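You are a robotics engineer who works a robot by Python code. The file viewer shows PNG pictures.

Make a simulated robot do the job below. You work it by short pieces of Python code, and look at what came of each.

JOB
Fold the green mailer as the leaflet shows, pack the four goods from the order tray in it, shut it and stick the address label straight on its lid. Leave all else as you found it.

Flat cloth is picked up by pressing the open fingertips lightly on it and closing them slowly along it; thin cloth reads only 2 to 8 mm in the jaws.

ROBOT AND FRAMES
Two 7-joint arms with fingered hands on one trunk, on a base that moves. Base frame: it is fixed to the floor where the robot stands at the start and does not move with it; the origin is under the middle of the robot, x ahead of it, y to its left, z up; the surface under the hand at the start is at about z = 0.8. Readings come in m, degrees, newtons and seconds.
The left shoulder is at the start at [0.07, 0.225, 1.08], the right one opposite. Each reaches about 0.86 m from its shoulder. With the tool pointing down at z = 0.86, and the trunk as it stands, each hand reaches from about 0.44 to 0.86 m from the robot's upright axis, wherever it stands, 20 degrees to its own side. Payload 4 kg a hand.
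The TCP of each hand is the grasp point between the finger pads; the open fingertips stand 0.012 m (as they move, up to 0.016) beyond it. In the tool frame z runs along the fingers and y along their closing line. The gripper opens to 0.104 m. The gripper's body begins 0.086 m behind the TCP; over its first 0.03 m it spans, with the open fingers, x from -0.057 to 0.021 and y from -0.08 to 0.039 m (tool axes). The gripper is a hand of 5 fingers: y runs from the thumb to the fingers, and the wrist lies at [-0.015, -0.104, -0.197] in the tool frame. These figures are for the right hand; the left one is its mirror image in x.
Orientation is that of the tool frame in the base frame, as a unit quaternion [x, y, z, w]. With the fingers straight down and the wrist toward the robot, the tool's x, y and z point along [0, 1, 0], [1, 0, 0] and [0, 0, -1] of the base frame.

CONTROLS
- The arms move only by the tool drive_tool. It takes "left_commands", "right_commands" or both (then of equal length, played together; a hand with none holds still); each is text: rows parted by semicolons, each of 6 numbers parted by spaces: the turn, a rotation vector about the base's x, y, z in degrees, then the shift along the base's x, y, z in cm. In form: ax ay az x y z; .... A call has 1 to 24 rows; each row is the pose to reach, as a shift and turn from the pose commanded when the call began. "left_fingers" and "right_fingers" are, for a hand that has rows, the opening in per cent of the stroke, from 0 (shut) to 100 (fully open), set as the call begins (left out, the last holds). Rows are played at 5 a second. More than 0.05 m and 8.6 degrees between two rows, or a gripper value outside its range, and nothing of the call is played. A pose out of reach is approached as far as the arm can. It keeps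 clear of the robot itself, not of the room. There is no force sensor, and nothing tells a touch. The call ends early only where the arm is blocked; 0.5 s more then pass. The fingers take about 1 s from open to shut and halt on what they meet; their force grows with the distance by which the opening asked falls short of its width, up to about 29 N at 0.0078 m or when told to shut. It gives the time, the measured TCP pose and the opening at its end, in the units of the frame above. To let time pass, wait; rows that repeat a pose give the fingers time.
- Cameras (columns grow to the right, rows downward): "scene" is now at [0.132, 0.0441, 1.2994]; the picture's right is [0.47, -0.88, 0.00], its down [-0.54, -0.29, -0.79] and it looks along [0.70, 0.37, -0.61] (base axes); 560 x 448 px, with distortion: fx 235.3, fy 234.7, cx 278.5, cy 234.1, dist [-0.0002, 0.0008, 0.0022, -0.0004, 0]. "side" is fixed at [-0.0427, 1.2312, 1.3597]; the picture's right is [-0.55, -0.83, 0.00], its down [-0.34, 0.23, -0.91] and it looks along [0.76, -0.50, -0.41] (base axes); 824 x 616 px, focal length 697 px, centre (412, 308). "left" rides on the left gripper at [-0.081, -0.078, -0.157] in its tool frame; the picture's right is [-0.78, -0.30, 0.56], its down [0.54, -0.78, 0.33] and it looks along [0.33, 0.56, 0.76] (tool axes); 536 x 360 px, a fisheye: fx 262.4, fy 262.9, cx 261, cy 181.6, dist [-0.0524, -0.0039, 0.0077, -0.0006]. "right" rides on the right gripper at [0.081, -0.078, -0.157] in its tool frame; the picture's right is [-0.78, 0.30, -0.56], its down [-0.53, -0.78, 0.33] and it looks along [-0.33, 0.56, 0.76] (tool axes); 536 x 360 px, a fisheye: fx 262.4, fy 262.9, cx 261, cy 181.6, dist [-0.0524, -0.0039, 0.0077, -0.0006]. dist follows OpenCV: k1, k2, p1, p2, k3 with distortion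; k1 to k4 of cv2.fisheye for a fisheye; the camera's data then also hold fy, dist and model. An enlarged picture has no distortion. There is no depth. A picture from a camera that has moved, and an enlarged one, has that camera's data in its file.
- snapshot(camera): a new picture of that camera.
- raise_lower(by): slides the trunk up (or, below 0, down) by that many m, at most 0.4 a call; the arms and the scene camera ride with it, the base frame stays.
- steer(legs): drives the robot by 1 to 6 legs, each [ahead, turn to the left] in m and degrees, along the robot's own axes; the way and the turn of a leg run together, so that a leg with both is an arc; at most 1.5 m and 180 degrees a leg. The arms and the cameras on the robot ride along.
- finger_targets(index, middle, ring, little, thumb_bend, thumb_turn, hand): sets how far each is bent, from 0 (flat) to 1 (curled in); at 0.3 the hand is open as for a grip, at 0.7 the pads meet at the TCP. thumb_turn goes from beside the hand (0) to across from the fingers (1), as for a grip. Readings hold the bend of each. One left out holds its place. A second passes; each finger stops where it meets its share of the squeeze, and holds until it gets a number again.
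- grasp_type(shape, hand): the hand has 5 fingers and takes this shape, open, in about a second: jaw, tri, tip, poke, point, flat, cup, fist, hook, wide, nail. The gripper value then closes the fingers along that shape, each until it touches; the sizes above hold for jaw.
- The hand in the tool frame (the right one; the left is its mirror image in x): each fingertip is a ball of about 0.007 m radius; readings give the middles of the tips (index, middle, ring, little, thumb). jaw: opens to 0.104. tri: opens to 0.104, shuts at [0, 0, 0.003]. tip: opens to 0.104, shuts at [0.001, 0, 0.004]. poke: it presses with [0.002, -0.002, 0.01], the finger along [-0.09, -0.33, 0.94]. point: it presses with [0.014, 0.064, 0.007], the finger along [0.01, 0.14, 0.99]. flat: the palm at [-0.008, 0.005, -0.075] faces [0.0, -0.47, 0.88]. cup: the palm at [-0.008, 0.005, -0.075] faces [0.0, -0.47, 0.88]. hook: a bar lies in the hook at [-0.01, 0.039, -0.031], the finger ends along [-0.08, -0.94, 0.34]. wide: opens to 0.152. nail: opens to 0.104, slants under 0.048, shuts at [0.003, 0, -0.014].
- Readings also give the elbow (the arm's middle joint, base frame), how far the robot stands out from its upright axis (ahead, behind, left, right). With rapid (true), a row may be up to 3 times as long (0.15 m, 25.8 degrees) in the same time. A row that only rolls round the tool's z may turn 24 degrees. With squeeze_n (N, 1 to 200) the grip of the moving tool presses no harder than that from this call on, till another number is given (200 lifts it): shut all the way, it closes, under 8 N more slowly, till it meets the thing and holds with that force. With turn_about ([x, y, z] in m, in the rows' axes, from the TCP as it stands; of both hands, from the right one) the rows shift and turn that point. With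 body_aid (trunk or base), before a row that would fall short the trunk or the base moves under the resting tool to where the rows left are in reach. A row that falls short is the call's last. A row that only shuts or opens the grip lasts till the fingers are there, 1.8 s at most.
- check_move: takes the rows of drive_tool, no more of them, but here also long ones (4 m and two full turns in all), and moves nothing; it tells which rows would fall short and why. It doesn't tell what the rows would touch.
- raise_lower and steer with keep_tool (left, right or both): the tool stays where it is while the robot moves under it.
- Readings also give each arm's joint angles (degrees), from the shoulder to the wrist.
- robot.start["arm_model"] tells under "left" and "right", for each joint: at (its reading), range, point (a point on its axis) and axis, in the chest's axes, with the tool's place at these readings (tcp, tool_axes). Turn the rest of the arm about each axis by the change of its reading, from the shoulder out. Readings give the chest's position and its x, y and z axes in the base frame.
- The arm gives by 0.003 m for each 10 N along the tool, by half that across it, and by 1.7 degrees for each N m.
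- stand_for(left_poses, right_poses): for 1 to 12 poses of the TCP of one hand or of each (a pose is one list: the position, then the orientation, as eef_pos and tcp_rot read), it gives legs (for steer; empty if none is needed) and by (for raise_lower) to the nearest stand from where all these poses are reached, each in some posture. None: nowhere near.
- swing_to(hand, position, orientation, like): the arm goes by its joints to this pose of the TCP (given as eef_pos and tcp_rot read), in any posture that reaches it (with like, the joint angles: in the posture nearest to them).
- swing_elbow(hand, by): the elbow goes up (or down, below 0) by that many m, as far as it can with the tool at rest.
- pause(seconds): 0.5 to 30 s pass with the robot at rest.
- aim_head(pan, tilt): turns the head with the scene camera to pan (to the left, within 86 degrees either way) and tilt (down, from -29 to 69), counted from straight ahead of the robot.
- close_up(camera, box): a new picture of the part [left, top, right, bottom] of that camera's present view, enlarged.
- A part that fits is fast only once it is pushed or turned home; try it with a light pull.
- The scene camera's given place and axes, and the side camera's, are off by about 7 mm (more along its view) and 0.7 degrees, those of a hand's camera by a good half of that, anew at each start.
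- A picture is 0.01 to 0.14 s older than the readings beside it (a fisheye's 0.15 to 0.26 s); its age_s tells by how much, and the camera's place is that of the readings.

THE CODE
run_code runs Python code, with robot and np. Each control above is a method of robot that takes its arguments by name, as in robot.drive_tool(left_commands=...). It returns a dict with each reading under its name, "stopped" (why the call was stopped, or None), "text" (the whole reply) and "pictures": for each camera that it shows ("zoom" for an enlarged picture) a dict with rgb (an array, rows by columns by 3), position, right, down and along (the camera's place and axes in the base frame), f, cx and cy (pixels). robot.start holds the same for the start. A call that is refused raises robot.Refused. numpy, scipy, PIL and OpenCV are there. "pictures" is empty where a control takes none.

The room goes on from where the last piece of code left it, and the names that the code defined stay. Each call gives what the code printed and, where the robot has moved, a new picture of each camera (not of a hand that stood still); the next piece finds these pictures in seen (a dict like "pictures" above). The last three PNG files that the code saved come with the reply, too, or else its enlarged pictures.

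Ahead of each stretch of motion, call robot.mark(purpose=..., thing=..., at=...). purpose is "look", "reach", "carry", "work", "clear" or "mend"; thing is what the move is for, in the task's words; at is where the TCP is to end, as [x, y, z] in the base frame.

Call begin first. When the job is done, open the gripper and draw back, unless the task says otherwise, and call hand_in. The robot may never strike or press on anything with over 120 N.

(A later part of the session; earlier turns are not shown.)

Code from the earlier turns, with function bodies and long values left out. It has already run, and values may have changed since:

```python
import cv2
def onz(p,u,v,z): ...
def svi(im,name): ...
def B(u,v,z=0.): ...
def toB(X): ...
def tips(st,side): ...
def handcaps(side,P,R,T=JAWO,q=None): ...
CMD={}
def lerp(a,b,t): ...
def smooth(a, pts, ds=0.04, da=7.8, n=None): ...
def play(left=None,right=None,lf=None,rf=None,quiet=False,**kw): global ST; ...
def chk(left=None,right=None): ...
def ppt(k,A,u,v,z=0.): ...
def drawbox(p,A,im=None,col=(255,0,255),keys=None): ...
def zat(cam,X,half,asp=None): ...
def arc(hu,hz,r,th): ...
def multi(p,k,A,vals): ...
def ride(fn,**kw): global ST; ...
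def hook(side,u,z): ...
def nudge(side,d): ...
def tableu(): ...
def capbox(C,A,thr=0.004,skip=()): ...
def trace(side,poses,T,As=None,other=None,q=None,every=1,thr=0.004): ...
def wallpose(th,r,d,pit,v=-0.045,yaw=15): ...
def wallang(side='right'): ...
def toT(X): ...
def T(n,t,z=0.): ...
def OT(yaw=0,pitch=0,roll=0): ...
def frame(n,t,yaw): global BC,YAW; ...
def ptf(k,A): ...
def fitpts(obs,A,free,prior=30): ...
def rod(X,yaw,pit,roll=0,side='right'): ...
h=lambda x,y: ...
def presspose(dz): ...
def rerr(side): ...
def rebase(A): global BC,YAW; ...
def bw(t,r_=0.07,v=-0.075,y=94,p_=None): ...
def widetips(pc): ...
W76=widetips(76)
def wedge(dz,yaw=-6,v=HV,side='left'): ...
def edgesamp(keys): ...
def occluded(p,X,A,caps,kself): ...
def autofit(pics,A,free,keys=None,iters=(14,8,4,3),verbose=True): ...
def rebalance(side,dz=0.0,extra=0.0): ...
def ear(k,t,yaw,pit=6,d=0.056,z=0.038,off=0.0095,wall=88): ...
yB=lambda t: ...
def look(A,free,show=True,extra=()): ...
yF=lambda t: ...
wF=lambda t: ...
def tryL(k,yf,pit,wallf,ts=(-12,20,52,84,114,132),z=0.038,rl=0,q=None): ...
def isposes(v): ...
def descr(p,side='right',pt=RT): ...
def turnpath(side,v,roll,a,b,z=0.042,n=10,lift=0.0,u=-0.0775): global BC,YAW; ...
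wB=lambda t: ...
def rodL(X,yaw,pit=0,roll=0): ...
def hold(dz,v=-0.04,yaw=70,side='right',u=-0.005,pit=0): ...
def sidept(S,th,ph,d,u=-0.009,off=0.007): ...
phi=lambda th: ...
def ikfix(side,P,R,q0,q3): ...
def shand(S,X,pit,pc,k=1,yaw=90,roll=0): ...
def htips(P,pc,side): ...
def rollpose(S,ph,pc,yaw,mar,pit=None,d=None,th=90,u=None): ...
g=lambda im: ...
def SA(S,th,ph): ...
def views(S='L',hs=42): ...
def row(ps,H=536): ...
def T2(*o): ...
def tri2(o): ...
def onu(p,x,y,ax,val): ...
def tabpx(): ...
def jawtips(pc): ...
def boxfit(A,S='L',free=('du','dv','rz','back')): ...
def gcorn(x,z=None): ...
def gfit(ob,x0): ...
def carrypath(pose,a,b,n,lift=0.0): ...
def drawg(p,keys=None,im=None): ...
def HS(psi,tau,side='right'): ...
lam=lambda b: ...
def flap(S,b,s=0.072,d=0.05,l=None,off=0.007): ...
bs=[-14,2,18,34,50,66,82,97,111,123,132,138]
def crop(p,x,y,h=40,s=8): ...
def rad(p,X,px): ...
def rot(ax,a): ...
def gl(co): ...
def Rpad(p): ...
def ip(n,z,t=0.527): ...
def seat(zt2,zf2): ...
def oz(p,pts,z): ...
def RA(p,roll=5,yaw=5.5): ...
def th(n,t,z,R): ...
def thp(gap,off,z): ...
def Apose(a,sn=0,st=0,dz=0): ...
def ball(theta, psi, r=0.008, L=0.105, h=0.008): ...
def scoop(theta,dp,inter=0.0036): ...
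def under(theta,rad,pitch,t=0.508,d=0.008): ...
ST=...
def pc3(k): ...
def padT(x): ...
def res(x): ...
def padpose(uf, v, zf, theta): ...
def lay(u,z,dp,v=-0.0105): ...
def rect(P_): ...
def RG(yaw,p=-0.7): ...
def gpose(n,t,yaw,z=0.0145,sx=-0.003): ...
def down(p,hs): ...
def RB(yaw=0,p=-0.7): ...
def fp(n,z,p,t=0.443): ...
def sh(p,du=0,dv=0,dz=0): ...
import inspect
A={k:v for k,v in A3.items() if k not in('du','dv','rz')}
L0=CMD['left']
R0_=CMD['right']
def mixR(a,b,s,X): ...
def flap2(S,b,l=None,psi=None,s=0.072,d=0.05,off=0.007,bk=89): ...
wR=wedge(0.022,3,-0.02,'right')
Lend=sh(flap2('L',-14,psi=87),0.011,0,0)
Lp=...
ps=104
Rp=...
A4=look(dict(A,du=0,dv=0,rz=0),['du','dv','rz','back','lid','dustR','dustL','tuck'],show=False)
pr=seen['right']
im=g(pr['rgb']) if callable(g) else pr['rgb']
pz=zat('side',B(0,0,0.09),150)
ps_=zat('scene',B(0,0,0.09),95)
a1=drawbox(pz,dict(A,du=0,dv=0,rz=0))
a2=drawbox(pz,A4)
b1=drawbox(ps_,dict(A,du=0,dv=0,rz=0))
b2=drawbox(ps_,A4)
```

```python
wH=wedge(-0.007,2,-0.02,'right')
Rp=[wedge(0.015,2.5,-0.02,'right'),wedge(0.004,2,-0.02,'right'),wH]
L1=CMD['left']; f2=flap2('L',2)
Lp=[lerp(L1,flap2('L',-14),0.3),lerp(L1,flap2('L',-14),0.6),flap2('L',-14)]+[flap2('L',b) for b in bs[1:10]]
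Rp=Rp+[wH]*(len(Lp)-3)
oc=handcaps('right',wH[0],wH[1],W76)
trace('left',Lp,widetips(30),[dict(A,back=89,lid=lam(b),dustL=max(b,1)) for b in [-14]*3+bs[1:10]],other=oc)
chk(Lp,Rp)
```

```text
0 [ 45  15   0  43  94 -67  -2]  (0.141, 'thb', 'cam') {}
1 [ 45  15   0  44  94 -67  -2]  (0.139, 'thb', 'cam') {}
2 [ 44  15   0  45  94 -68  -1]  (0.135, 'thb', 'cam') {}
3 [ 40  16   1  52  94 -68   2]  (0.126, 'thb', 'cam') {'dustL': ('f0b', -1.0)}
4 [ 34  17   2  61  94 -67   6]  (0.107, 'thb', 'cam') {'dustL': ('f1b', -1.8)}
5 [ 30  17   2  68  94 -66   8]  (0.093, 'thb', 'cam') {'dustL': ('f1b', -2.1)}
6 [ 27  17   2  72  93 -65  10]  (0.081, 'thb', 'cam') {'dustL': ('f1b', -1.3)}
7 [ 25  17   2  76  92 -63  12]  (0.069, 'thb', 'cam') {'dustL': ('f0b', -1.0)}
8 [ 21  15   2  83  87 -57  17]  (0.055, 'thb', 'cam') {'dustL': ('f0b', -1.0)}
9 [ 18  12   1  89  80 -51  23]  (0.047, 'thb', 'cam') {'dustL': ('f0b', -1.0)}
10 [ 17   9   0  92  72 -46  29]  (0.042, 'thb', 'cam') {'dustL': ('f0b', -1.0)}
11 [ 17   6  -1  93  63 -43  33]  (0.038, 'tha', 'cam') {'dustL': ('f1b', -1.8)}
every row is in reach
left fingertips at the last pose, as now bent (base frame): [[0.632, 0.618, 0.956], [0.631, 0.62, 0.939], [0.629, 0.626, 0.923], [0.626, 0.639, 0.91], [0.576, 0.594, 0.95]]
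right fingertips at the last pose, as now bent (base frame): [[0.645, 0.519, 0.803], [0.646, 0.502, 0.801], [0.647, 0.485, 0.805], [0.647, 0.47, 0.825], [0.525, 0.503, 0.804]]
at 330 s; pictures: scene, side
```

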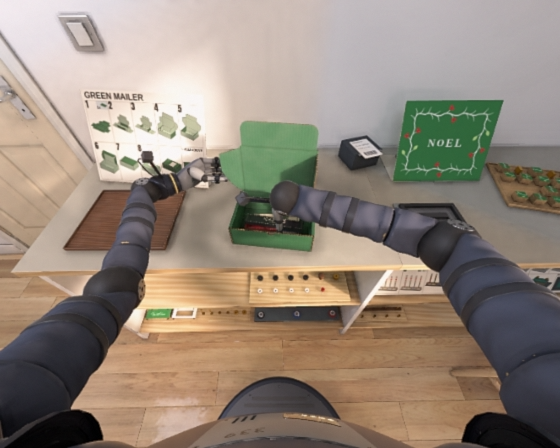

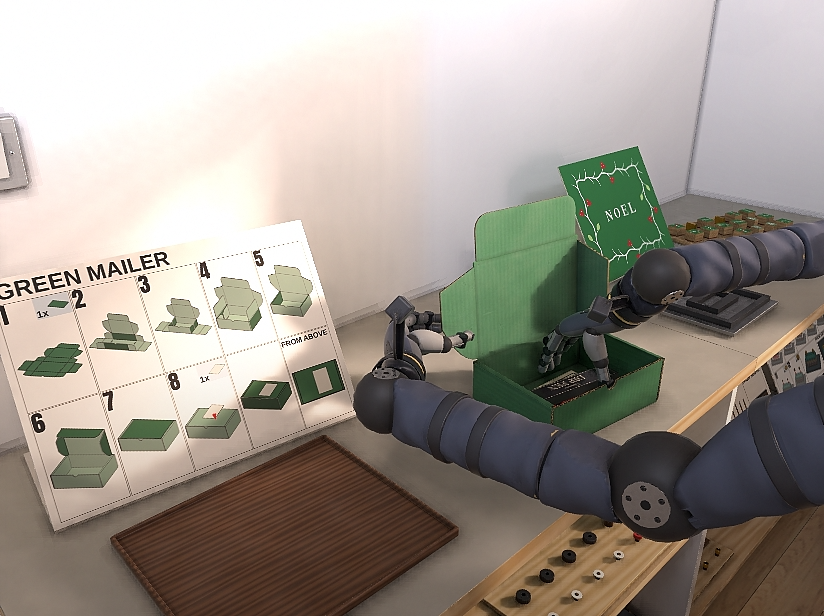

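```python
robot.mark(purpose='work',thing='left dust flap of the green mailer',at=[float(x) for x in Lp[-1][0]])
r=play(Lp,Rp,rf=76)
A5=look(dict(A,du=0,dv=0,rz=-1,dustL=123,back=87,lid=-12),['du','dv','rz','back','lid','dustR','dustL','tuck'])
```

```text
left B [0.0208 0.0816 0.146 ] err mm [-1.3  0.6 -1.4] ang 0.3 w 0.0447 q [ 17  13  -8  93  66 -36  38] bend [0.54, 0.53, 0.52, 0.52, 0.52, 1.0]
right B [ 0.0011 -0.0198  0.008 ] err mm [1.1 0.2 6.1] ang 1.1 w 0.1152 q [ 63  14 -83  81  27 -75  77] bend [0.27, 0.26, 0.26, 0.23, 0.14, 0.97]
n [56, 66] med 0.38 {'front': 90.0, 'back': 89.6, 'earBR': 90.0, 'earFR': 90.0, 'earBL': 90.0, 'earFL': 90.0, 'lid': -6.4, 'outL': 90.0, 'stripL': 90.0, 'inL': 90.0, 'outR': 90.0, 'stripR': 90.0, 'inR': 90.0, 'dustR': 93.6, 'dustL': 124.9, 'tuck': -5.7, 'du': 4.4, 'dv': -3.6, 'rz': 1.4}
at 333 s; pictures: scene, right, left, side, a.png, b.png
```

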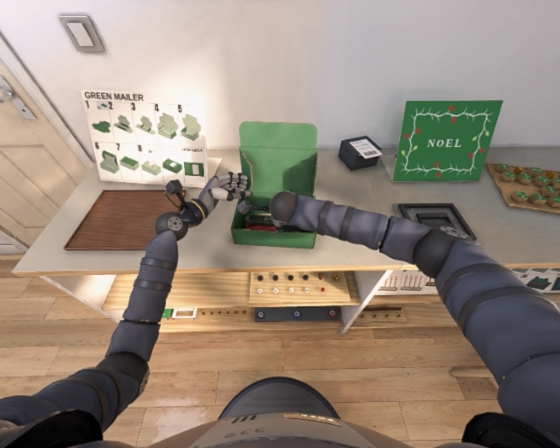

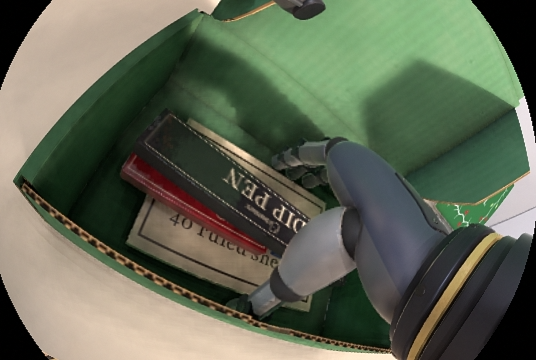

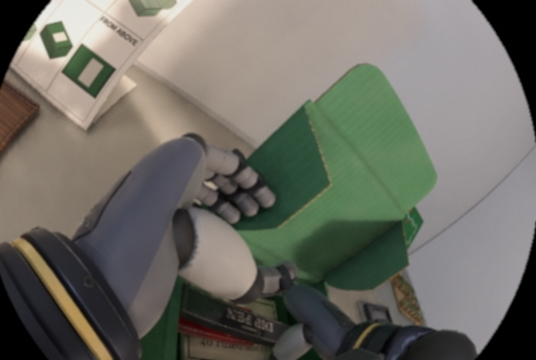

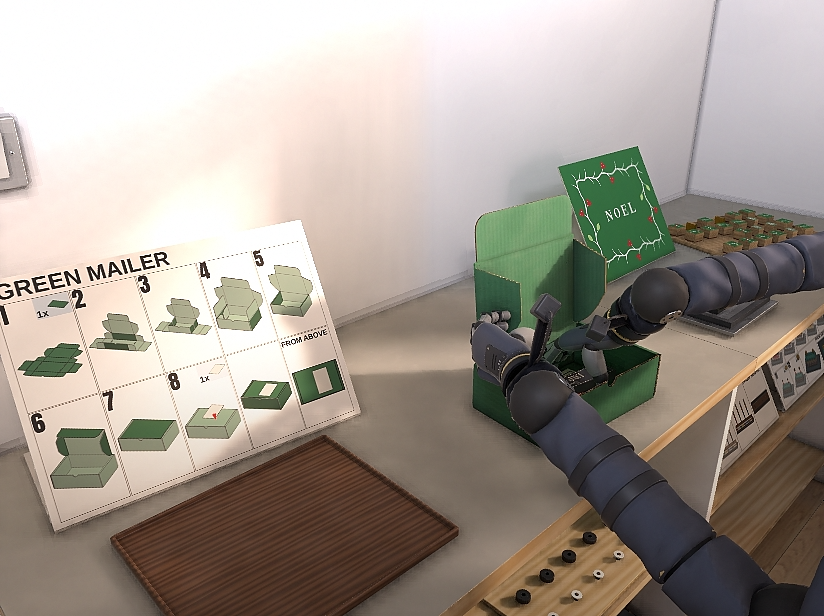

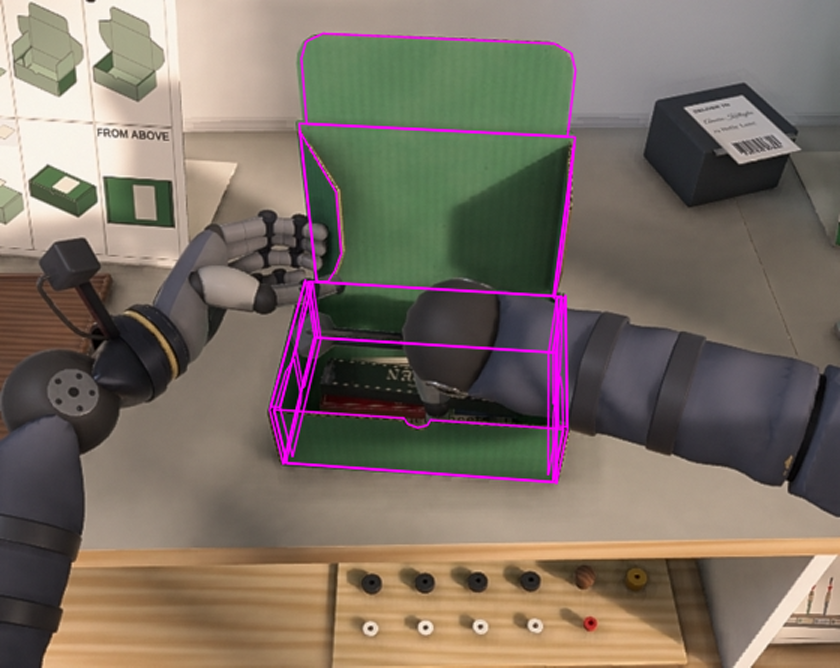

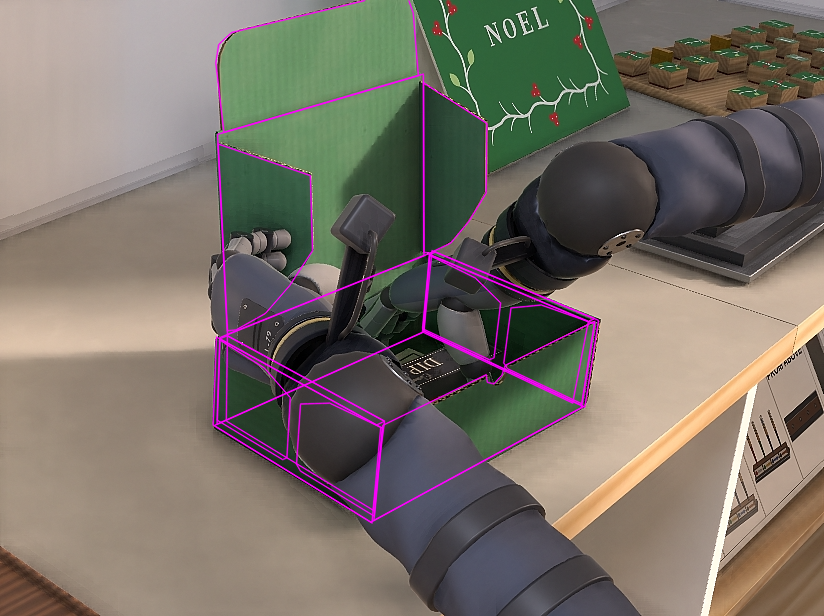

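```python
Lp=[flap2('L',132,l=-15.5),flap2('L',141,l=-17)]
for p in Lp: print(toB(p[0]).round(4))
robot.mark(purpose='work',thing='left dust flap of the green mailer',at=[float(x) for x in Lp[-1][0]])
r=play(Lp,None)
A6=look(dict(A5,dustL=140),['du','dv','rz','back','lid','dustR','dustL','tuck'])
```

```text
[0.0284 0.0723 0.147 ]
[0.0354 0.0649 0.1461]
left B [0.0339 0.0662 0.1479] err mm [-1.5  1.3  1.8] ang 0.8 w 0.0456 q [ 17  10 -10  94  53 -31  48] bend [0.52, 0.53, 0.52, 0.52, 0.52, 1.0]
n [52, 60] med 0.49 {'front': 90.0, 'back': 85.2, 'earBR': 90.0, 'earFR': 90.0, 'earBL': 90.0, 'earFL': 90.0, 'lid': -6.7, 'outL': 90.0, 'stripL': 90.0, 'inL': 90.0, 'outR': 90.0, 'stripR': 90.0, 'inR': 90.0, 'dustR': 93.7, 'dustL': 137.7, 'tuck': -5.1, 'du': 4.7, 'dv': -3.3, 'rz': 1.0}
at 334 s; pictures: scene, left, side, a.png, b.png
```

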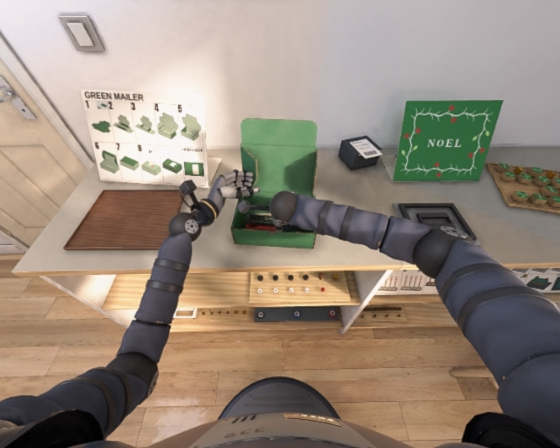

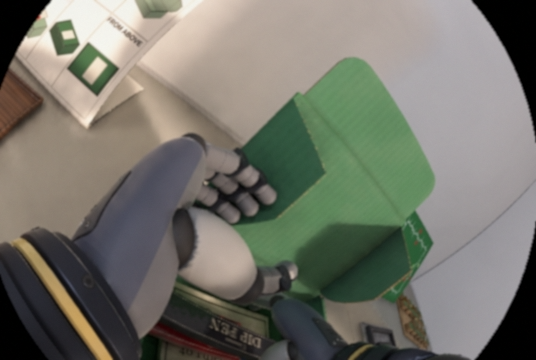

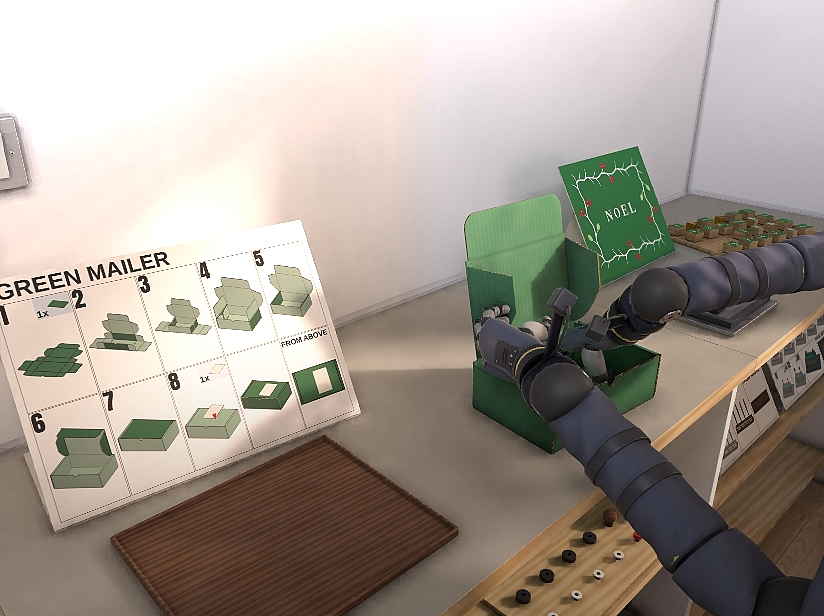

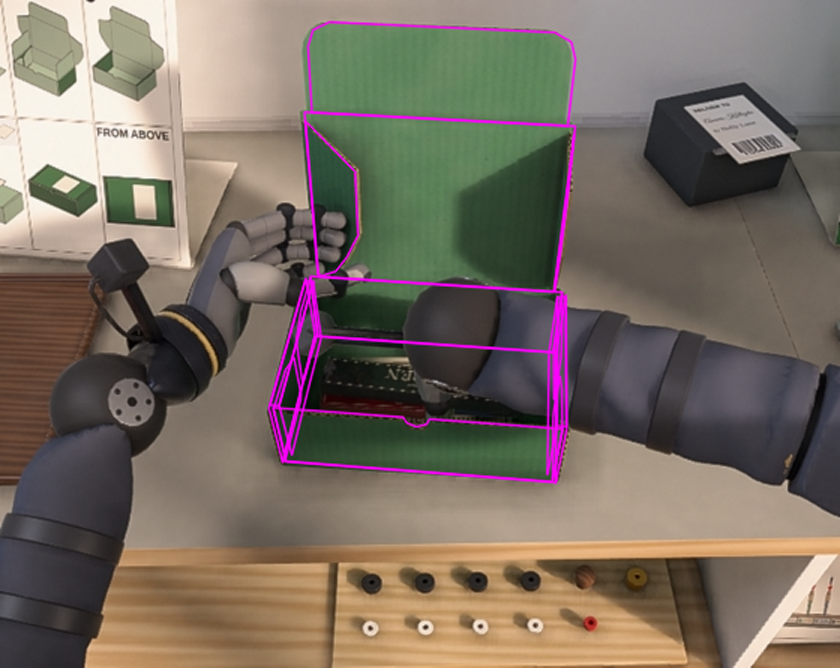

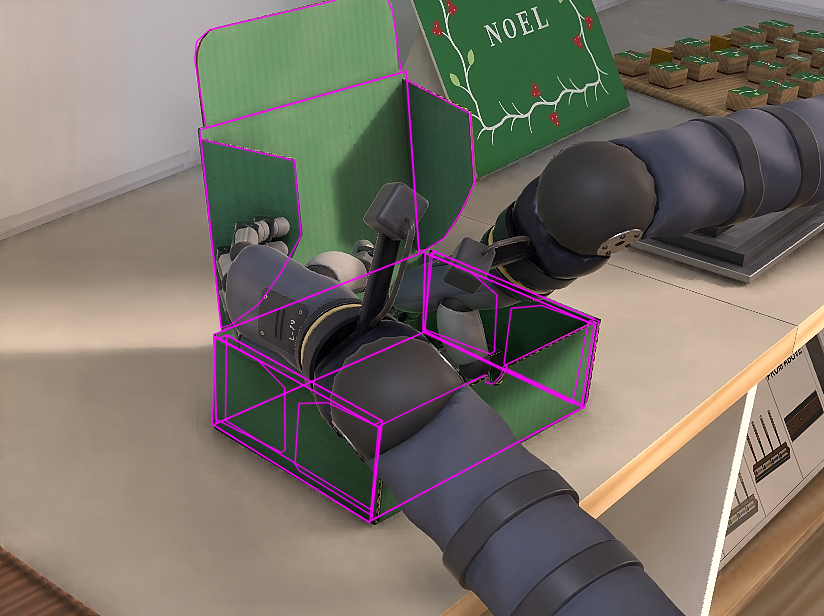

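```python
for pc in (12,20,30,76):
    caps=handcaps('right',np.zeros(3),np.eye(3),widetips(pc))
    print(pc, type(caps))
    for c in (caps.items() if isinstance(caps,dict) else caps):
        print('  ',[np.round(x,4).tolist() if not isinstance(x,str) else x for x in (c if not isinstance(caps,dict) else (c[0],)+tuple(c[1]))])
    if pc==12: pass
print(ST['left_fingertips'], ST['right_fingertips'])
```

```text
12 <class 'list'>
   ['wrist', [-0.015, -0.104, -0.197], [-0.015, -0.104, -0.197], 0.038]
   ['flange', [-0.015, -0.08, -0.165], [-0.015, -0.071, -0.153], 0.036]
   ['palm', [0.003, -0.045, -0.122], [0.003, 0.016, -0.084], 0.019]
   ['palm', [-0.035, -0.045, -0.122], [-0.035, 0.016, -0.084], 0.019]
   ['f0a', [0.011, 0.028, -0.072], [0.0085, 0.0399, -0.0312], 0.01]
   ['f0b', [0.0085, 0.0399, -0.0312], [0.006, 0.0161, 0.0041], 0.008]
   ['f1a', [-0.011, 0.03, -0.074], [-0.011, 0.0417, -0.0315], 0.01]
   ['f1b', [-0.011, 0.0417, -0.0315], [-0.011, 0.0161, 0.0043], 0.008]
   ['f2a', [-0.03, 0.028, -0.074], [-0.0286, 0.0412, -0.0341], 0.01]
   ['f2b', [-0.0286, 0.0412, -0.0341], [-0.0272, 0.0171, 0.0003], 0.008]
   ['f3a', [-0.047, 0.022, -0.076], [-0.0446, 0.0354, -0.0436], 0.01]
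   ['f3b', [-0.0446, 0.0354, -0.0436], [-0.0422, 0.0182, -0.0129], 0.008]
   ['tha', [0.002, -0.036, -0.1], [0.0012, -0.036, -0.06], 0.017]
   ['thb', [0.001, -0.036, -0.0467], [0.0, -0.0171, 0.0031], 0.009]
   ['cam', [0.0863, -0.087, -0.1692], [0.0863, -0.087, -0.1692], 0.021]
   ['bar', [-0.015, -0.074, -0.157], [0.0863, -0.087, -0.1692], 0.01]
20 <class 'list'>
   ['wrist', [-0.015, -0.104, -0.197], [-0.015, -0.104, -0.197], 0.038]
   ['flange', [-0.015, -0.08, -0.165], [-0.015, -0.071, -0.153], 0.036]
   ['palm', [0.003, -0.045, -0.122], [0.003, 0.016, -0.084], 0.019]
   ['palm', [-0.035, -0.045, -0.122], [-0.035, 0.016, -0.084], 0.019]
   ['f0a', [0.011, 0.028, -0.072], [0.0085, 0.0436, -0.0325], 0.01]
   ['f0b', [0.0085, 0.0436, -0.0325], [0.006, 0.0222, 0.0041], 0.008]
   ['f1a', [-0.011, 0.03, -0.074], [-0.011, 0.0456, -0.0329], 0.01]
   ['f1b', [-0.011, 0.0456, -0.0329], [-0.011, 0.0222, 0.0044], 0.008]
   ['f2a', [-0.03, 0.028, -0.074], [-0.0286, 0.0448, -0.0356], 0.01]
   ['f2b', [-0.0286, 0.0448, -0.0356], [-0.0273, 0.0232, 0.0004], 0.008]
   ['f3a', [-0.047, 0.022, -0.076], [-0.0446, 0.0388, -0.0453], 0.01]
   ['f3b', [-0.0446, 0.0388, -0.0453], [-0.0423, 0.0237, -0.0136], 0.008]
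   ['tha', [0.002, -0.036, -0.1], [0.0012, -0.0397, -0.0603], 0.017]
   ['thb', [0.001, -0.041, -0.047], [0.0, -0.0232, 0.0031], 0.009]
   ['cam', [0.0863, -0.087, -0.1692], [0.0863, -0.087, -0.1692], 0.021]
   ['bar', [-0.015, -0.074, -0.157], [0.0863, -0.087, -0.1692], 0.01]
30 <class 'list'>
   ['wrist', [-0.015, -0.104, -0.197], [-0.015, -0.104, -0.197], 0.038]
   ['flange', [-0.015, -0.08, -0.165], [-0.015, -0.071, -0.153], 0.036]
   ['palm', [0.003, -0.045, -0.122], [0.003, 0.016, -0.084], 0.019]
   ['palm', [-0.035, -0.045, -0.122], [-0.035, 0.016, -0.084], 0.019]
   ['f0a', [0.011, 0.028, -0.072], [0.0085, 0.0477, -0.0344], 0.01]
   ['f0b', [0.0085, 0.0477, -0.0344], [0.006, 0.0298, 0.0041], 0.008]
   ['f1a', [-0.011, 0.03, -0.074], [-0.011, 0.0497, -0.0347], 0.01]
   ['f1b', [-0.011, 0.0497, -0.0347], [-0.011, 0.0298, 0.0045], 0.008]
   ['f2a', [-0.03, 0.028, -0.074], [-0.0287, 0.0486, -0.0375], 0.01]
   ['f2b', [-0.0287, 0.0486, -0.0375], [-0.0274, 0.0308, 0.0005], 0.008]
   ['f3a', [-0.047, 0.022, -0.076], [-0.0447, 0.0424, -0.0475], 0.01]
   ['f3b', [-0.0447, 0.0424, -0.0475], [-0.0424, 0.0306, -0.0146], 0.008]
   ['tha', [0.002, -0.036, -0.1], [0.0012, -0.0436, -0.0609], 0.017]
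   ['thb', [0.001, -0.0461, -0.0478], [0.0, -0.0308, 0.0031], 0.009]
   ['cam', [0.0863, -0.087, -0.1692], [0.0863, -0.087, -0.1692], 0.021]
   ['bar', [-0.015, -0.074, -0.157], [0.0863, -0.087, -0.1692], 0.01]
76 <class 'list'>
   ['wrist', [-0.015, -0.104, -0.197], [-0.015, -0.104, -0.197], 0.038]
   ['flange', [-0.015, -0.08, -0.165], [-0.015, -0.071, -0.153], 0.036]
   ['palm', [0.003, -0.045, -0.122], [0.003, 0.016, -0.084], 0.019]
   ['palm', [-0.035, -0.045, -0.122], [-0.035, 0.016, -0.084], 0.019]
   ['f0a', [0.011, 0.028, -0.072], [0.0085, 0.0584, -0.0417], 0.01]
   ['f0b', [0.0085, 0.0584, -0.0417], [0.006, 0.0644, 0.0007], 0.008]
   ['f1a', [-0.011, 0.03, -0.074], [-0.011, 0.0611, -0.0423], 0.01]
   ['f1b', [-0.011, 0.0611, -0.0423], [-0.0111, 0.0646, 0.0019], 0.008]
   ['f2a', [-0.03, 0.028, -0.074], [-0.029, 0.0577, -0.0435], 0.01]
   ['f2b', [-0.029, 0.0577, -0.0435], [-0.028, 0.0648, -0.0016], 0.008]
   ['f3a', [-0.047, 0.022, -0.076], [-0.0452, 0.0503, -0.0544], 0.01]
   ['f3b', [-0.0452, 0.0503, -0.0544], [-0.0435, 0.0612, -0.0205], 0.008]
   ['tha', [0.002, -0.036, -0.1], [0.0012, -0.0552, -0.065], 0.017]
   ['thb', [0.001, -0.0615, -0.0533], [0.0, -0.0656, -0.0003], 0.009]
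   ['cam', [0.0863, -0.087, -0.1692], [0.0863, -0.087, -0.1692], 0.021]
   ['bar', [-0.015, -0.074, -0.157], [0.0863, -0.087, -0.1692], 0.01]
[[-0.0062, 0.0298, 0.0042], [0.011, 0.0286, 0.0042], [0.0268, 0.0305, 0.0], [0.0424, 0.0328, -0.0115], [0.0001, -0.0311, 0.0035]] [[0.0067, 0.0644, 0.0001], [-0.0111, 0.066, 0.0001], [-0.0278, 0.0645, -0.003], [-0.0432, 0.064, -0.0227], [-0.0006, -0.0642, -0.0008]]
at 334 s; pictures: none, as the robot has not moved
```

```python
def hand2d(pc):
    c={x[0]:x for x in handcaps('right',np.zeros(3),np.eye(3),widetips(pc))}
    return {k:(np.array(c[k][1])[1:],np.array(c[k][2])[1:]) for k in ('f1a','f1b','thb','tha')}
def dirs(b):
    b=np.radians(b); return np.stack([-np.sin(b),np.cos(b)],-1),np.stack([np.cos(b),np.sin(b)],-1)
H2=np.array([0.081,0.0735])
def tipat(lm,ta,d,H=H2,off=0.009):
    t1,_=dirs(lm); t2,n2=dirs(lm+ta); return H+0.151*t1+d*t2+off*n2
def sim2(path,pc,N=48,seed=0,steps=500,lam0=-8,err=0.003,verbose=True,wall=True):
    rg=np.random.default_rng(seed)
    mu=rg.uniform(0.4,1.0,N); eo=rg.uniform(-err,err,(N,2)); tau0=rg.uniform(-5,0,N); slant=rg.uniform(-0.008,0.002,N); ks=rg.uniform(0.85,1.15,N)
    hd=hand2d(pc); tip=hd['f1b'][1]
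    q=np.stack([np.full(N,lam0*1.0),tau0],1); qp=q.copy(); qp[:,0]=lam0+4; q0=qp.copy(); fr=np.zeros((N,2)); kk=np.array([0.0076,0.0072])[None]*ks[:,None]
    fr[:,0]=kk[:,0]*4
    qd=np.zeros((N,2)); dt=0.2/steps; ft={}; out=[]; tmax=q[:,1].copy(); Fm=np.zeros(N)
    I=np.array([2e-3,1.5e-4]); c=np.array([0.03,0.006])
    prev=None
    for i in range(1,len(path)):
        for s in range(steps):
            a=(s+1)/steps; P=np.array(path[i-1][:2])*(1-a)+np.array(path[i][:2])*a; ph=np.radians(path[i-1][2]*(1-a)+path[i][2]*a)
            ey=np.array([np.sin(ph),np.cos(ph)]); ez=np.array([np.cos(ph),-np.sin(ph)]); M=np.stack([ey,ez],0)
            org=P+eo-tip@M
            if prev is None: prev=(org,ph)
            dorg=org-prev[0]; dph=-(ph-prev[1]); prev=(org,ph)
            W=lambda x:org+x@M
            t1,n1=dirs(q[:,0]); t2,n2=dirs(q[:,0]+q[:,1]); K=H2+0.151*t1; E=K+0.067*t2
            kn=W(hd['f1b'][0])+slant[:,None]*ey
            tq=np.zeros((N,2)); Fn_={}; Ft=np.zeros((N,2))
            def cp(p,a_,b_):
                ab=b_-a_; t=np.clip(((p-a_)*ab).sum(-1)/(ab*ab).sum(-1),0,1); return a_+t[:,None]*ab
            Hh=np.broadcast_to(H2,K.shape); ftp=W(tip); tht=W(hd['thb'][1])
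            prs=[('tip',cp(ftp,K,E),ftp,0.009,1,1),('edge',E,cp(E,kn,ftp-0.004*ez),0.009,1,1),('th',cp(tht,K,E),tht,0.0095,1,1),('thl',cp(tht,Hh,K),tht,0.0095,0,1),('eth',E,cp(E,W(hd['thb'][0]),tht),0.0095,1,1)]
            if wall:
                w0=np.broadcast_to(np.array([-0.0765,0.0]),K.shape); w1=np.broadcast_to(np.array([-0.0765,0.0735]),K.shape)
                prs+=[('wall',E,cp(E,w0,w1),0.003,1,0),('wtop',cp(w1,K,E),w1,0.003,1,0)]
            for nm,pb,phd,rr,ontuck,ishand in prs:
                dv=pb-phd; ds=np.linalg.norm(dv,axis=1)+1e-9; n=dv/ds[:,None]; pen=np.maximum(rr-ds,0); fn=pen*(6000 if ishand else 15000)
                tg=np.stack([-n[:,1],n[:,0]],1); pcn=pb-0.0015*n
                r1=pcn-H2; r2=pcn-K; perp=lambda r:np.stack([-r[:,1],r[:,0]],1)
                vb_=perp(r1)*(qd[:,0]*dt)[:,None]+(perp(r2)*(qd[:,1]*dt)[:,None] if ontuck else 0)
                vh=(dorg+perp(pcn-org)*dph) if ishand else 0
                m=mu if ishand else 0.45
                x=np.clip(ft.get(nm,0)-4000*((vb_-vh)*tg).sum(1),-m*fn,m*fn); ft[nm]=x
                F=n*fn[:,None]+tg*x[:,None]
                tq[:,0]+=(perp(r1)*F).sum(1)
                if ontuck: tq[:,1]+=(perp(r2)*F).sum(1)
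                Fn_[nm]=fn
                if ishand: Ft+=F
            tq[:,0]+=0.03*np.sin(np.radians(q[:,0]))
            qp=np.maximum(qp,0.777*q-21.8)
            fr=np.clip(fr-kk*15*np.degrees(qd*dt),-kk*7.5,kk*7.5)
            tq+=-kk*(q-qp)+fr
            qd=(qd+dt*tq/I)/(1+dt*c/I); q=q+np.degrees(qd*dt); tmax=np.maximum(tmax,q[:,1])
        d=((ftp-K)*t2).sum(1)
        out.append((q.copy(),d,E.copy()))
        if verbose:
            pr_=lambda x,f='%.0f':'/'.join(f%v for v in np.percentile(x,[0,50,100]))
            print(i,np.round(path[i],3).tolist(),'lam',pr_(q[:,0]),'tau',pr_(q[:,1]),'d',pr_(d*1e3),'Fu',pr_(Ft[:,0]),'Fz',pr_(Ft[:,1]),{k:round(float(v.max())) for k,v in Fn_.items() if v.max()>0.3})
    return out
def P2(lm,ta,d,ph,off=0.009): return (*tipat(lm,ta,d,off=off),ph)
import time as _t
t0=_t.time()
path=[P2(-8,-2,0.085,62,0.018),P2(-8,-2,0.052,60,0.018),P2(-6,4,0.052,52,0.016),P2(-5,14,0.052,44,0.014),P2(-5,26,0.052,36,0.012),P2(-4,42,0.052,28,0.010),P2(-2,60,0.051,24),P2(2,78,0.049,24),P2(8,92,0.047,24),P2(18,100,0.046,24)]
o=sim2(path,12,steps=400); print(_t.time()-t0)
```

```text
1 [0.129, 0.271, 60.0] lam -16/-8/-8 tau -10/-4/-1 d 49/53/56 Fu -0/0/1 Fz -2/-0/0 {'tip': 2, 'edge': 0, 'th': 1}
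2 [0.115, 0.275, 52.0] lam -12/-5/-4 tau -9/-4/-0 d 49/54/57 Fu -1/-0/0 Fz -1/0/0 {'edge': 2, 'th': 2}
3 [0.1, 0.277, 44.0] lam -12/-1/-0 tau -9/-1/2 d 46/53/57 Fu -0/-0/0 Fz -6/-1/0 {'edge': 3, 'th': 3}
4 [0.087, 0.277, 36.0] lam -12/1/2 tau -9/5/9 d 41/51/54 Fu -0/0/0 Fz -8/-4/0 {'edge': 5, 'th': 3}
5 [0.067, 0.271, 28.0] lam -12/6/7 tau -9/9/14 d 29/45/49 Fu 0/0/1 Fz -7/-4/0 {'edge': 5, 'th': 3}
6 [0.048, 0.259, 24.0] lam -12/13/14 tau -9/9/14 d 11/35/39 Fu -1/-0/1 Fz -4/-1/0 {'edge': 3, 'th': 1}
7 [0.029, 0.242, 24.0] lam -12/19/21 tau -9/9/13 d -12/23/27 Fu -1/-1/0 Fz -2/-1/0 {'edge': 1}
8 [0.012, 0.224, 24.0] lam -12/27/28 tau -9/7/11 d -35/13/17 Fu -1/-1/0 Fz -3/-2/0 {'tip': 2}
9 [-0.011, 0.203, 24.0] lam -12/38/39 tau -9/6/9 d -62/6/10 Fu -1/-0/0 Fz -3/-2/0 {'tip': 2}
1.7062098979949951
at 334 s; pictures: none, as the robot has not moved
```

```python
def sim2(path,N=48,seed=0,steps=400,lam0=-8,err=0.003,verbose=True,wall=True,mur=(0.5,1.0),state=None):
    # path rows: (u,z of TCP, phi, pc)
    rg=np.random.default_rng(seed)
    mu=rg.uniform(*mur,N); eo=rg.uniform(-err,err,(N,2)); tau0=rg.uniform(-5,0,N); slant=rg.uniform(-0.008,0.002,N); ks=rg.uniform(0.85,1.15,N)
    hds=[hand2d(max(p[3],0)) for p in path]
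    for hd,p in zip(hds,path):
        if p[3]<0:
            hd['f1b']=(hd['f1b'][0],hd['f1b'][1]+[p[3]*0.00076,0]); hd['thb']=(hd['thb'][0],hd['thb'][1]-[p[3]*0.00076,0])
    q=np.stack([np.full(N,lam0*1.0),tau0],1); qp=q.copy(); qp[:,0]=lam0+4; fr=np.zeros((N,2)); kk=np.array([0.0076,0.0072])[None]*ks[:,None]
    fr[:,0]=-kk[:,0]*4
    qd=np.zeros((N,2)); dt=0.2/steps; ft={}; out=[]; tmax=q[:,1].copy()
    I=np.array([2e-3,1.5e-4]); c=np.array([0.03,0.006]); prev=None
    perp=lambda r:np.stack([-r[:,1],r[:,0]],1)
    def cp(p,a_,b_):
        ab=b_-a_; t=np.clip(((p-a_)*ab).sum(-1)/(ab*ab).sum(-1),0,1); return a_+t[:,None]*ab
    for i in range(1,len(path)):
        for s in range(steps):
            a=(s+1)/steps; P=np.array(path[i-1][:2])*(1-a)+np.array(path[i][:2])*a; ph=np.radians(path[i-1][2]*(1-a)+path[i][2]*a)
            hd={k:[hds[i-1][k][j]*(1-a)+hds[i][k][j]*a for j in (0,1)] for k in ('f1b','thb')}
            ey=np.array([np.sin(ph),np.cos(ph)]); ez=np.array([np.cos(ph),-np.sin(ph)]); M=np.stack([ey,ez],0)
            org=P+eo; W=lambda x:org+x@M
            ftp=W(hd['f1b'][1]); tht=W(hd['thb'][1])
            if prev is None: prev=(ftp,tht,ph)
            dF=ftp-prev[0]; dT=tht-prev[1]; dph=-(ph-prev[2]); prev=(ftp,tht,ph)
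            t1,n1=dirs(q[:,0]); t2,n2=dirs(q[:,0]+q[:,1]); K=H2+0.151*t1; E=K+0.067*t2
            kn=W(hd['f1b'][0])+slant[:,None]*ey
            tq=np.zeros((N,2)); Fn_={}; Ft=np.zeros((N,2)); Hh=np.broadcast_to(H2,K.shape)
            prs=[('tip',cp(ftp,K,E),ftp,0.009,1,1),('tipl',cp(ftp,Hh,K-0.002*t1),ftp,0.009,0,1),('edge',E,cp(E,kn,ftp-0.004*ez),0.009,1,1),('th',cp(tht,K,E),tht,0.0095,1,2),('thl',cp(tht,Hh,K-0.002*t1),tht,0.0095,0,2),('eth',E,cp(E,W(hd['thb'][0]),tht-0.004*ez),0.0095,1,2)]
            if wall:
                w0=np.broadcast_to(np.array([-0.0765,0.0]),K.shape); w1=np.broadcast_to(np.array([-0.0765,0.0735]),K.shape)
                prs+=[('wall',E,cp(E,w0,w1),0.003,1,0),('wtop',cp(w1,K,E),w1,0.003,1,0)]
            for nm,pb,phd,rr,ontuck,ishand in prs:
                dv=pb-phd; ds=np.linalg.norm(dv,axis=1)+1e-9; n=dv/ds[:,None]; pen=np.maximum(rr-ds,0); fn=pen*(7000 if ishand else 15000)
                if fn.max()==0: ft[nm]=0; continue
                tg=np.stack([-n[:,1],n[:,0]],1); pcn=pb-0.0015*n
                r1=pcn-H2; r2=pcn-K
                vb_=perp(r1)*(qd[:,0]*dt)[:,None]+(perp(r2)*(qd[:,1]*dt)[:,None] if ontuck else 0)
                vh=0 if not ishand else (dF+perp(pcn-ftp)*dph if ishand==1 else dT+perp(pcn-tht)*dph)
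                m=mu if ishand else 0.45
                x=np.clip(ft.get(nm,0)-4000*((vb_-vh)*tg).sum(1),-m*fn,m*fn); ft[nm]=x
                F=n*fn[:,None]+tg*x[:,None]
                tq[:,0]+=(perp(r1)*F).sum(1)
                if ontuck: tq[:,1]+=(perp(r2)*F).sum(1)
                Fn_[nm]=fn
                if ishand: Ft+=F
            tq[:,0]+=0.03*np.sin(np.radians(q[:,0]))
            qp=np.maximum(qp,0.777*q-21.8)
            fr=np.clip(fr-kk*15*np.degrees(qd*dt),-kk*7.5,kk*7.5)
            tq+=-kk*(q-qp)+fr
            qd=(qd+dt*tq/I)/(1+dt*c/I); q=q+np.degrees(qd*dt); tmax=np.maximum(tmax,q[:,1])
        d=((ftp-K)*t2).sum(1)
        out.append((q.copy(),d,E.copy(),tmax.copy()))
        if verbose:
            pr_=lambda x,f='%.0f':'/'.join(f%v for v in np.percentile(x,[0,50,100]))
            print(i,np.round(path[i],3).tolist(),'lam',pr_(q[:,0]),'tau',pr_(q[:,1]),'d',pr_(d*1e3),'Fu',pr_(Ft[:,0]),'Fz',pr_(Ft[:,1]),{k:round(float(v.max())) for k,v in Fn_.items() if v.max()>0.3})
    return out
def PC(lm,ta,d,ph,pc):  # pinch centre on the tuck
    X=tipat(lm,ta,d,off=0); p=np.radians(ph); return (*(X-0.0035*np.array([np.cos(p),-np.sin(p)])),ph,pc)
def PF(lm,ta,d,ph,pc,off=0.009):  # fingertip on the outside of the tuck
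    X=tipat(lm,ta,d,off=off); p=np.radians(ph); t=hand2d(pc)['f1b'][1]
    return (*(X-t[0]*np.array([np.sin(p),np.cos(p)])-t[1]*np.array([np.cos(p),-np.sin(p)])),ph,pc)
for ph0 in (62,72):
  for d in (0.052,0.044):
    print(ph0,d)
    path=[PC(-8,-2,0.09,ph0,20),PC(-8,-2,d,ph0,20),PC(-8,-2,d,ph0,8),PC(-8,-2,d,ph0,-3),PC(-8,-2,d,ph0,-3),PC(-9,10,d,ph0-8,-3),PC(-9,22,d,ph0-16,-3),PC(-9,34,d,ph0-24,-3),PC(-8,48,d,ph0-32,-3),PC(-6,62,d,ph0-40,-3),PC(-3,74,d,ph0-48,-3)]
    o=sim2(path)
```

```text
62 0.052
1 [0.109, 0.277, 62.0, 20.0] lam -8/-8/-8 tau -5/-2/-0 d 62/66/69 Fu 0/0/0 Fz 0/0/0 {}
2 [0.109, 0.277, 62.0, 8.0] lam -9/-8/-6 tau -5/-2/-0 d 56/60/63 Fu -0/-0/1 Fz -0/-0/0 {'edge': 1, 'th': 1}
3 [0.109, 0.277, 62.0, -3.0] lam -12/-11/-10 tau 10/12/14 d 51/55/58 Fu 3/3/3 Fz 5/7/8 {'tip': 23, 'edge': 21, 'th': 44}
4 [0.109, 0.277, 62.0, -3.0] lam -12/-11/-10 tau 10/13/14 d 51/55/58 Fu 3/3/4 Fz 5/7/9 {'tip': 23, 'edge': 21, 'th': 44}
5 [0.102, 0.277, 54.0, -3.0] lam -11/-10/-9 tau 15/17/19 d 52/55/58 Fu 2/3/3 Fz 5/7/9 {'tip': 22, 'edge': 24, 'th': 46}
6 [0.09, 0.276, 46.0, -3.0] lam -10/-9/-8 tau 23/25/26 d 51/54/57 Fu 2/2/2 Fz -0/2/4 {'tip': 23, 'edge': 23, 'th': 45}
7 [0.08, 0.272, 38.0, -3.0] lam -10/-9/-8 tau 33/34/36 d 50/53/57 Fu 1/2/2 Fz -4/-1/1 {'tip': 26, 'edge': 20, 'th': 43}
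8 [0.066, 0.265, 30.0, -3.0] lam -9/-7/-6 tau 45/46/48 d 48/52/55 Fu 0/1/1 Fz -10/-5/-1 {'tip': 32, 'edge': 14, 'th': 38}
9 [0.05, 0.254, 22.0, -3.0] lam -7/-5/-4 tau 58/60/62 d 48/51/54 Fu 1/1/1 Fz -10/-8/-4 {'tip': 32, 'edge': 7, 'th': 31}
10 [0.036, 0.242, 14.0, -3.0] lam -4/-3/-1 tau 69/72/75 d 47/50/53 Fu 1/1/2 Fz -10/-9/-7 {'tip': 33, 'edge': 1, 'th': 26}
62 0.044
1 [0.108, 0.269, 62.0, 20.0] lam -8/-8/-8 tau -5/-2/-0 d 54/58/61 Fu 0/0/0 Fz 0/0/0 {}
2 [0.108, 0.269, 62.0, 8.0] lam -9/-8/-6 tau -5/-2/-0 d 48/52/55 Fu -0/-0/1 Fz -0/-0/0 {'edge': 4, 'th': 4}
3 [0.108, 0.269, 62.0, -3.0] lam -12/-11/-10 tau 7/11/14 d 43/47/50 Fu 2/3/4 Fz 3/6/8 {'tip': 28, 'edge': 13, 'th': 40}
4 [0.108, 0.269, 62.0, -3.0] lam -12/-11/-10 tau 7/11/14 d 43/47/50 Fu 2/3/4 Fz 4/7/9 {'tip': 28, 'edge': 13, 'th': 40}
5 [0.102, 0.269, 54.0, -3.0] lam -11/-10/-9 tau 13/17/19 d 43/47/50 Fu 2/3/4 Fz 4/8/10 {'tip': 27, 'edge': 17, 'th': 42}
6 [0.092, 0.268, 46.0, -3.0] lam -11/-9/-8 tau 21/24/27 d 43/46/49 Fu 1/2/2 Fz -3/2/6 {'tip': 28, 'edge': 16, 'th': 42}
7 [0.083, 0.265, 38.0, -3.0] lam -10/-9/-7 tau 30/33/36 d 42/45/49 Fu 0/1/2 Fz -9/-3/2 {'tip': 32, 'edge': 14, 'th': 39}
8 [0.071, 0.258, 30.0, -3.0] lam -9/-7/-6 tau 43/45/47 d 41/44/47 Fu 0/1/1 Fz -12/-9/-3 {'tip': 33, 'edge': 7, 'th': 32}
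9 [0.057, 0.25, 22.0, -3.0] lam -7/-6/-4 tau 57/60/63 d 40/43/47 Fu 1/1/1 Fz -12/-10/-8 {'tip': 33, 'th': 26}
10 [0.044, 0.239, 14.0, -3.0] lam -4/-3/-1 tau 69/72/76 d 40/43/46 Fu 1/1/2 Fz -12/-10/-8 {'tip': 33, 'th': 25}
72 0.052
1 [0.11, 0.278, 72.0, 20.0] lam -8/-8/-8 tau -5/-2/-0 d 58/62/65 Fu 0/0/0 Fz 0/0/0 {}
2 [0.11, 0.278, 72.0, 8.0] lam -8/-8/-7 tau -5/-2/-0 d 54/58/61 Fu -1/0/0 Fz -0/0/0 {'edge': 0}
3 [0.11, 0.278, 72.0, -3.0] lam -11/-10/-9 tau 3/8/10 d 51/54/57 Fu 1/2/2 Fz -3/1/4 {'tip': 26, 'edge': 15, 'th': 39}
4 [0.11, 0.278, 72.0, -3.0] lam -11/-10/-9 tau 4/8/10 d 50/54/57 Fu 1/2/2 Fz -2/2/5 {'tip': 26, 'edge': 15, 'th': 39}
5 [0.102, 0.278, 64.0, -3.0] lam -11/-10/-8 tau 10/13/15 d 51/54/57 Fu 1/1/2 Fz -3/1/4 {'tip': 26, 'edge': 17, 'th': 40}
6 [0.091, 0.276, 56.0, -3.0] lam -10/-9/-7 tau 18/22/24 d 50/53/56 Fu 0/1/1 Fz -10/-4/-1 {'tip': 28, 'edge': 15, 'th': 38}
7 [0.08, 0.272, 48.0, -3.0] lam -10/-8/-7 tau 30/32/34 d 49/52/56 Fu -0/1/1 Fz -13/-7/-3 {'tip': 32, 'edge': 12, 'th': 36}
8 [0.066, 0.265, 40.0, -3.0] lam -9/-7/-6 tau 44/46/48 d 48/51/54 Fu 0/1/1 Fz -12/-9/-5 {'tip': 32, 'edge': 6, 'th': 31}
9 [0.051, 0.255, 32.0, -3.0] lam -7/-6/-4 tau 58/61/63 d 48/51/54 Fu 1/1/1 Fz -11/-10/-7 {'tip': 32, 'th': 25}
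10 [0.037, 0.243, 24.0, -3.0] lam -4/-3/-1 tau 70/73/75 d 47/51/53 Fu 1/1/1 Fz -11/-10/-9 {'tip': 35, 'th': 23, 'eth': 4}
72 0.044
1 [0.109, 0.27, 72.0, 20.0] lam -8/-8/-8 tau -5/-2/-0 d 50/54/57 Fu 0/0/0 Fz 0/0/0 {}
2 [0.109, 0.27, 72.0, 8.0] lam -8/-8/-7 tau -5/-2/-0 d 46/50/53 Fu -0/0/1 Fz -0/0/0 {'edge': 0, 'th': 0}
3 [0.109, 0.27, 72.0, -3.0] lam -11/-9/-8 tau -2/2/6 d 43/46/49 Fu 0/1/2 Fz -2/-0/2 {'tip': 30, 'edge': 6, 'th': 34}
4 [0.109, 0.27, 72.0, -3.0] lam -11/-9/-8 tau -2/3/7 d 43/46/49 Fu 1/1/2 Fz -1/0/3 {'tip': 30, 'edge': 6, 'th': 33}
5 [0.102, 0.27, 64.0, -3.0] lam -10/-9/-7 tau 4/9/13 d 43/46/49 Fu 0/1/2 Fz -5/-1/2 {'tip': 30, 'edge': 9, 'th': 35}
6 [0.093, 0.268, 56.0, -3.0] lam -10/-8/-6 tau 12/18/21 d 41/45/48 Fu -1/-0/1 Fz -15/-8/-3 {'tip': 32, 'edge': 7, 'th': 33}
7 [0.084, 0.265, 48.0, -3.0] lam -9/-8/-7 tau 27/29/31 d 40/44/47 Fu -0/-0/0 Fz -17/-13/-7 {'tip': 32, 'edge': 3, 'th': 30}
8 [0.071, 0.259, 40.0, -3.0] lam -9/-8/-6 tau 43/46/48 d 40/44/47 Fu 0/0/1 Fz -14/-12/-9 {'tip': 32, 'th': 26}
9 [0.057, 0.25, 32.0, -3.0] lam -7/-6/-4 tau 58/60/63 d 40/43/46 Fu 0/1/1 Fz -13/-11/-9 {'tip': 33, 'th': 25}
10 [0.044, 0.24, 24.0, -3.0] lam -5/-3/-1 tau 70/73/76 d 40/43/46 Fu 1/1/1 Fz -13/-11/-9 {'tip': 35, 'th': 24}
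at 334 s; pictures: none, as the robot has not moved
```

```python
d=0.048
path=[PC(-8,-2,0.09,66,20),PC(-8,-2,d,66,20),PC(-8,-2,d,66,8),PC(-8,-2,d,66,-3),PC(-8,-2,d,66,-3),PC(-9,10,d,58,-3),PC(-9,22,d,50,-3),PC(-9,34,d,42,-3),PC(-8,48,d,34,-3),PC(-6,62,d,26,-3),PC(-3,74,d,22,-3),
      PF(0,80,0.05,22,14),PF(5,86,0.049,22,26),PF(14,90,0.048,22,26),PF(24,92,0.047,22,26),PF(34,95,0.046,22,26),PF(44,100,0.044,23,26),PF(52,105,0.043,24,26),PF(58,109,0.042,25,26),PF(63,110,0.041,25,26),PF(67,109,0.040,25,26),PF(71,106,0.040,25,26),PF(73,103,0.040,25,26)]
lp=path[-1]
path+=[(lp[0]-0.01,lp[1],25,26),(lp[0]-0.02,lp[1]+0.02,30,26),(lp[0]-0.02,lp[1]+0.05,35,26)]
o=sim2(path,mur=(0.35,1.0),err=0.002)
print([ (np.percentile(x[2][:,0],[0,50,100])*1e3).round().tolist()+(np.percentile(x[2][:,1],[0,50,100])*1e3).round().tolist() for x in o[15:]])
```

```text
1 [0.109, 0.273, 66.0, 20.0] lam -8/-8/-8 tau -5/-2/-0 d 57/60/62 Fu 0/0/0 Fz 0/0/0 {}
2 [0.109, 0.273, 66.0, 8.0] lam -8/-8/-7 tau -5/-2/-0 d 53/55/57 Fu -0/0/0 Fz -0/0/0 {'edge': 0}
3 [0.109, 0.273, 66.0, -3.0] lam -11/-10/-10 tau 6/9/12 d 48/50/52 Fu 2/3/3 Fz 1/4/7 {'tip': 27, 'edge': 13, 'th': 39}
4 [0.109, 0.273, 66.0, -3.0] lam -12/-11/-10 tau 6/10/12 d 48/50/52 Fu 2/2/3 Fz 2/5/7 {'tip': 27, 'edge': 13, 'th': 39}
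5 [0.102, 0.274, 58.0, -3.0] lam -11/-10/-9 tau 12/15/17 d 48/50/52 Fu 2/2/3 Fz 2/6/8 {'tip': 26, 'edge': 16, 'th': 41}
6 [0.092, 0.272, 50.0, -3.0] lam -10/-9/-8 tau 19/23/24 d 47/50/52 Fu 1/1/2 Fz -5/-0/3 {'tip': 27, 'edge': 15, 'th': 40}
7 [0.082, 0.268, 42.0, -3.0] lam -9/-8/-8 tau 29/32/34 d 46/49/51 Fu 0/1/1 Fz -10/-5/-0 {'tip': 31, 'edge': 12, 'th': 37}
8 [0.068, 0.262, 34.0, -3.0] lam -8/-7/-6 tau 44/45/47 d 45/48/50 Fu 0/0/1 Fz -12/-9/-5 {'tip': 32, 'edge': 5, 'th': 30}
9 [0.054, 0.252, 26.0, -3.0] lam -6/-5/-5 tau 58/60/62 d 44/47/49 Fu 1/1/1 Fz -11/-10/-8 {'tip': 32, 'th': 25}
10 [0.04, 0.241, 22.0, -3.0] lam -4/-3/-2 tau 71/73/75 d 44/46/49 Fu 1/1/2 Fz -11/-10/-8 {'tip': 34, 'th': 25}
11 [0.023, 0.227, 22.0, 14.0] lam -1/1/12 tau 46/78/81 d 25/49/51 Fu -1/1/2 Fz -6/-5/-1 {'tip': 6}
12 [0.005, 0.209, 22.0, 26.0] lam 4/6/19 tau 46/84/86 d 17/48/50 Fu -0/2/3 Fz -9/-8/-3 {'tip': 9}
13 [-0.018, 0.194, 22.0, 26.0] lam 13/15/30 tau 46/87/91 d 12/46/49 Fu 0/3/3 Fz -9/-8/-4 {'tip': 9}
14 [-0.041, 0.176, 22.0, 26.0] lam 23/25/40 tau 46/90/93 d 9/45/48 Fu 0/4/4 Fz -8/-7/-3 {'tip': 9}
15 [-0.059, 0.154, 22.0, 26.0] lam 33/35/51 tau 46/92/96 d 5/44/46 Fu 2/5/6 Fz -8/-7/-4 {'tip': 10}
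16 [-0.072, 0.129, 23.0, 26.0] lam 43/45/63 tau 44/98/101 d -1/42/45 Fu 3/7/8 Fz -7/-6/-4 {'tip': 10}
17 [-0.078, 0.108, 24.0, 26.0] lam 51/53/72 tau 42/103/106 d -4/41/43 Fu 1/8/9 Fz -6/-5/-3 {'tip': 11, 'eth': 1}
18 [-0.081, 0.092, 25.0, 26.0] lam 57/59/78 tau 35/107/110 d -6/40/42 Fu 1/9/11 Fz -6/-5/-3 {'tip': 11, 'tipl': 3, 'eth': 2}
19 [-0.083, 0.08, 25.0, 26.0] lam 62/64/83 tau 30/108/111 d -6/40/42 Fu -1/9/11 Fz -5/-4/-3 {'tip': 12, 'tipl': 3, 'eth': 2}
20 [-0.085, 0.071, 25.0, 26.0] lam 66/67/86 tau 26/107/111 d -5/39/41 Fu -3/8/9 Fz -4/-3/-3 {'tip': 9, 'tipl': 3, 'eth': 2}
21 [-0.088, 0.061, 25.0, 26.0] lam 70/71/89 tau 16/104/108 d -2/39/41 Fu -3/6/8 Fz -42/-3/-2 {'tip': 23, 'tipl': 17, 'wtop': 37}
22 [-0.091, 0.056, 25.0, 26.0] lam 72/73/93 tau 14/101/105 d 0/39/41 Fu -0/6/9 Fz -46/-3/0 {'tip': 37, 'tipl': 14, 'eth': 2, 'wtop': 43}
23 [-0.101, 0.056, 25.0, 26.0] lam 71/73/90 tau 29/98/99 d 11/42/45 Fu 0/0/3 Fz -16/0/0 {'tip': 16, 'wall': 4, 'wtop': 19}
24 [-0.111, 0.076, 30.0, 26.0] lam 71/73/91 tau 8/98/99 d 18/25/28 Fu -1/0/0 Fz -1/0/5 {'tip': 1, 'eth': 5, 'wall': 4, 'wtop': 9}
25 [-0.111, 0.106, 35.0, 26.0] lam 70/73/92 tau -22/98/99 d -10/-3/40 Fu -1/0/0 Fz -0/0/13 {'tip': 0, 'th': 5, 'eth': 6, 'wall': 4, 'wtop': 22}
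[[-118.0, -66.0, -63.0, 120.0, 128.0, 131.0], [-124.0, -67.0, -64.0, 93.0, 104.0, 108.0], [-128.0, -65.0, -61.0, 79.0, 87.0, 91.0], [-131.0, -64.0, -60.0, 66.0, 74.0, 78.0], [-131.0, -65.0, -60.0, 57.0, 65.0, 69.0], [-135.0, -67.0, -63.0, 47.0, 55.0, 59.0], [-134.0, -70.0, -66.0, 42.0, 50.0, 58.0], [-129.0, -74.0, -74.0, 41.0, 52.0, 56.0], [-136.0, -74.0, -74.0, 43.0, 52.0, 74.0], [-133.0, -74.0, -74.0, 43.0, 52.0, 110.0]]
at 334 s; pictures: none, as the robot has not moved
```

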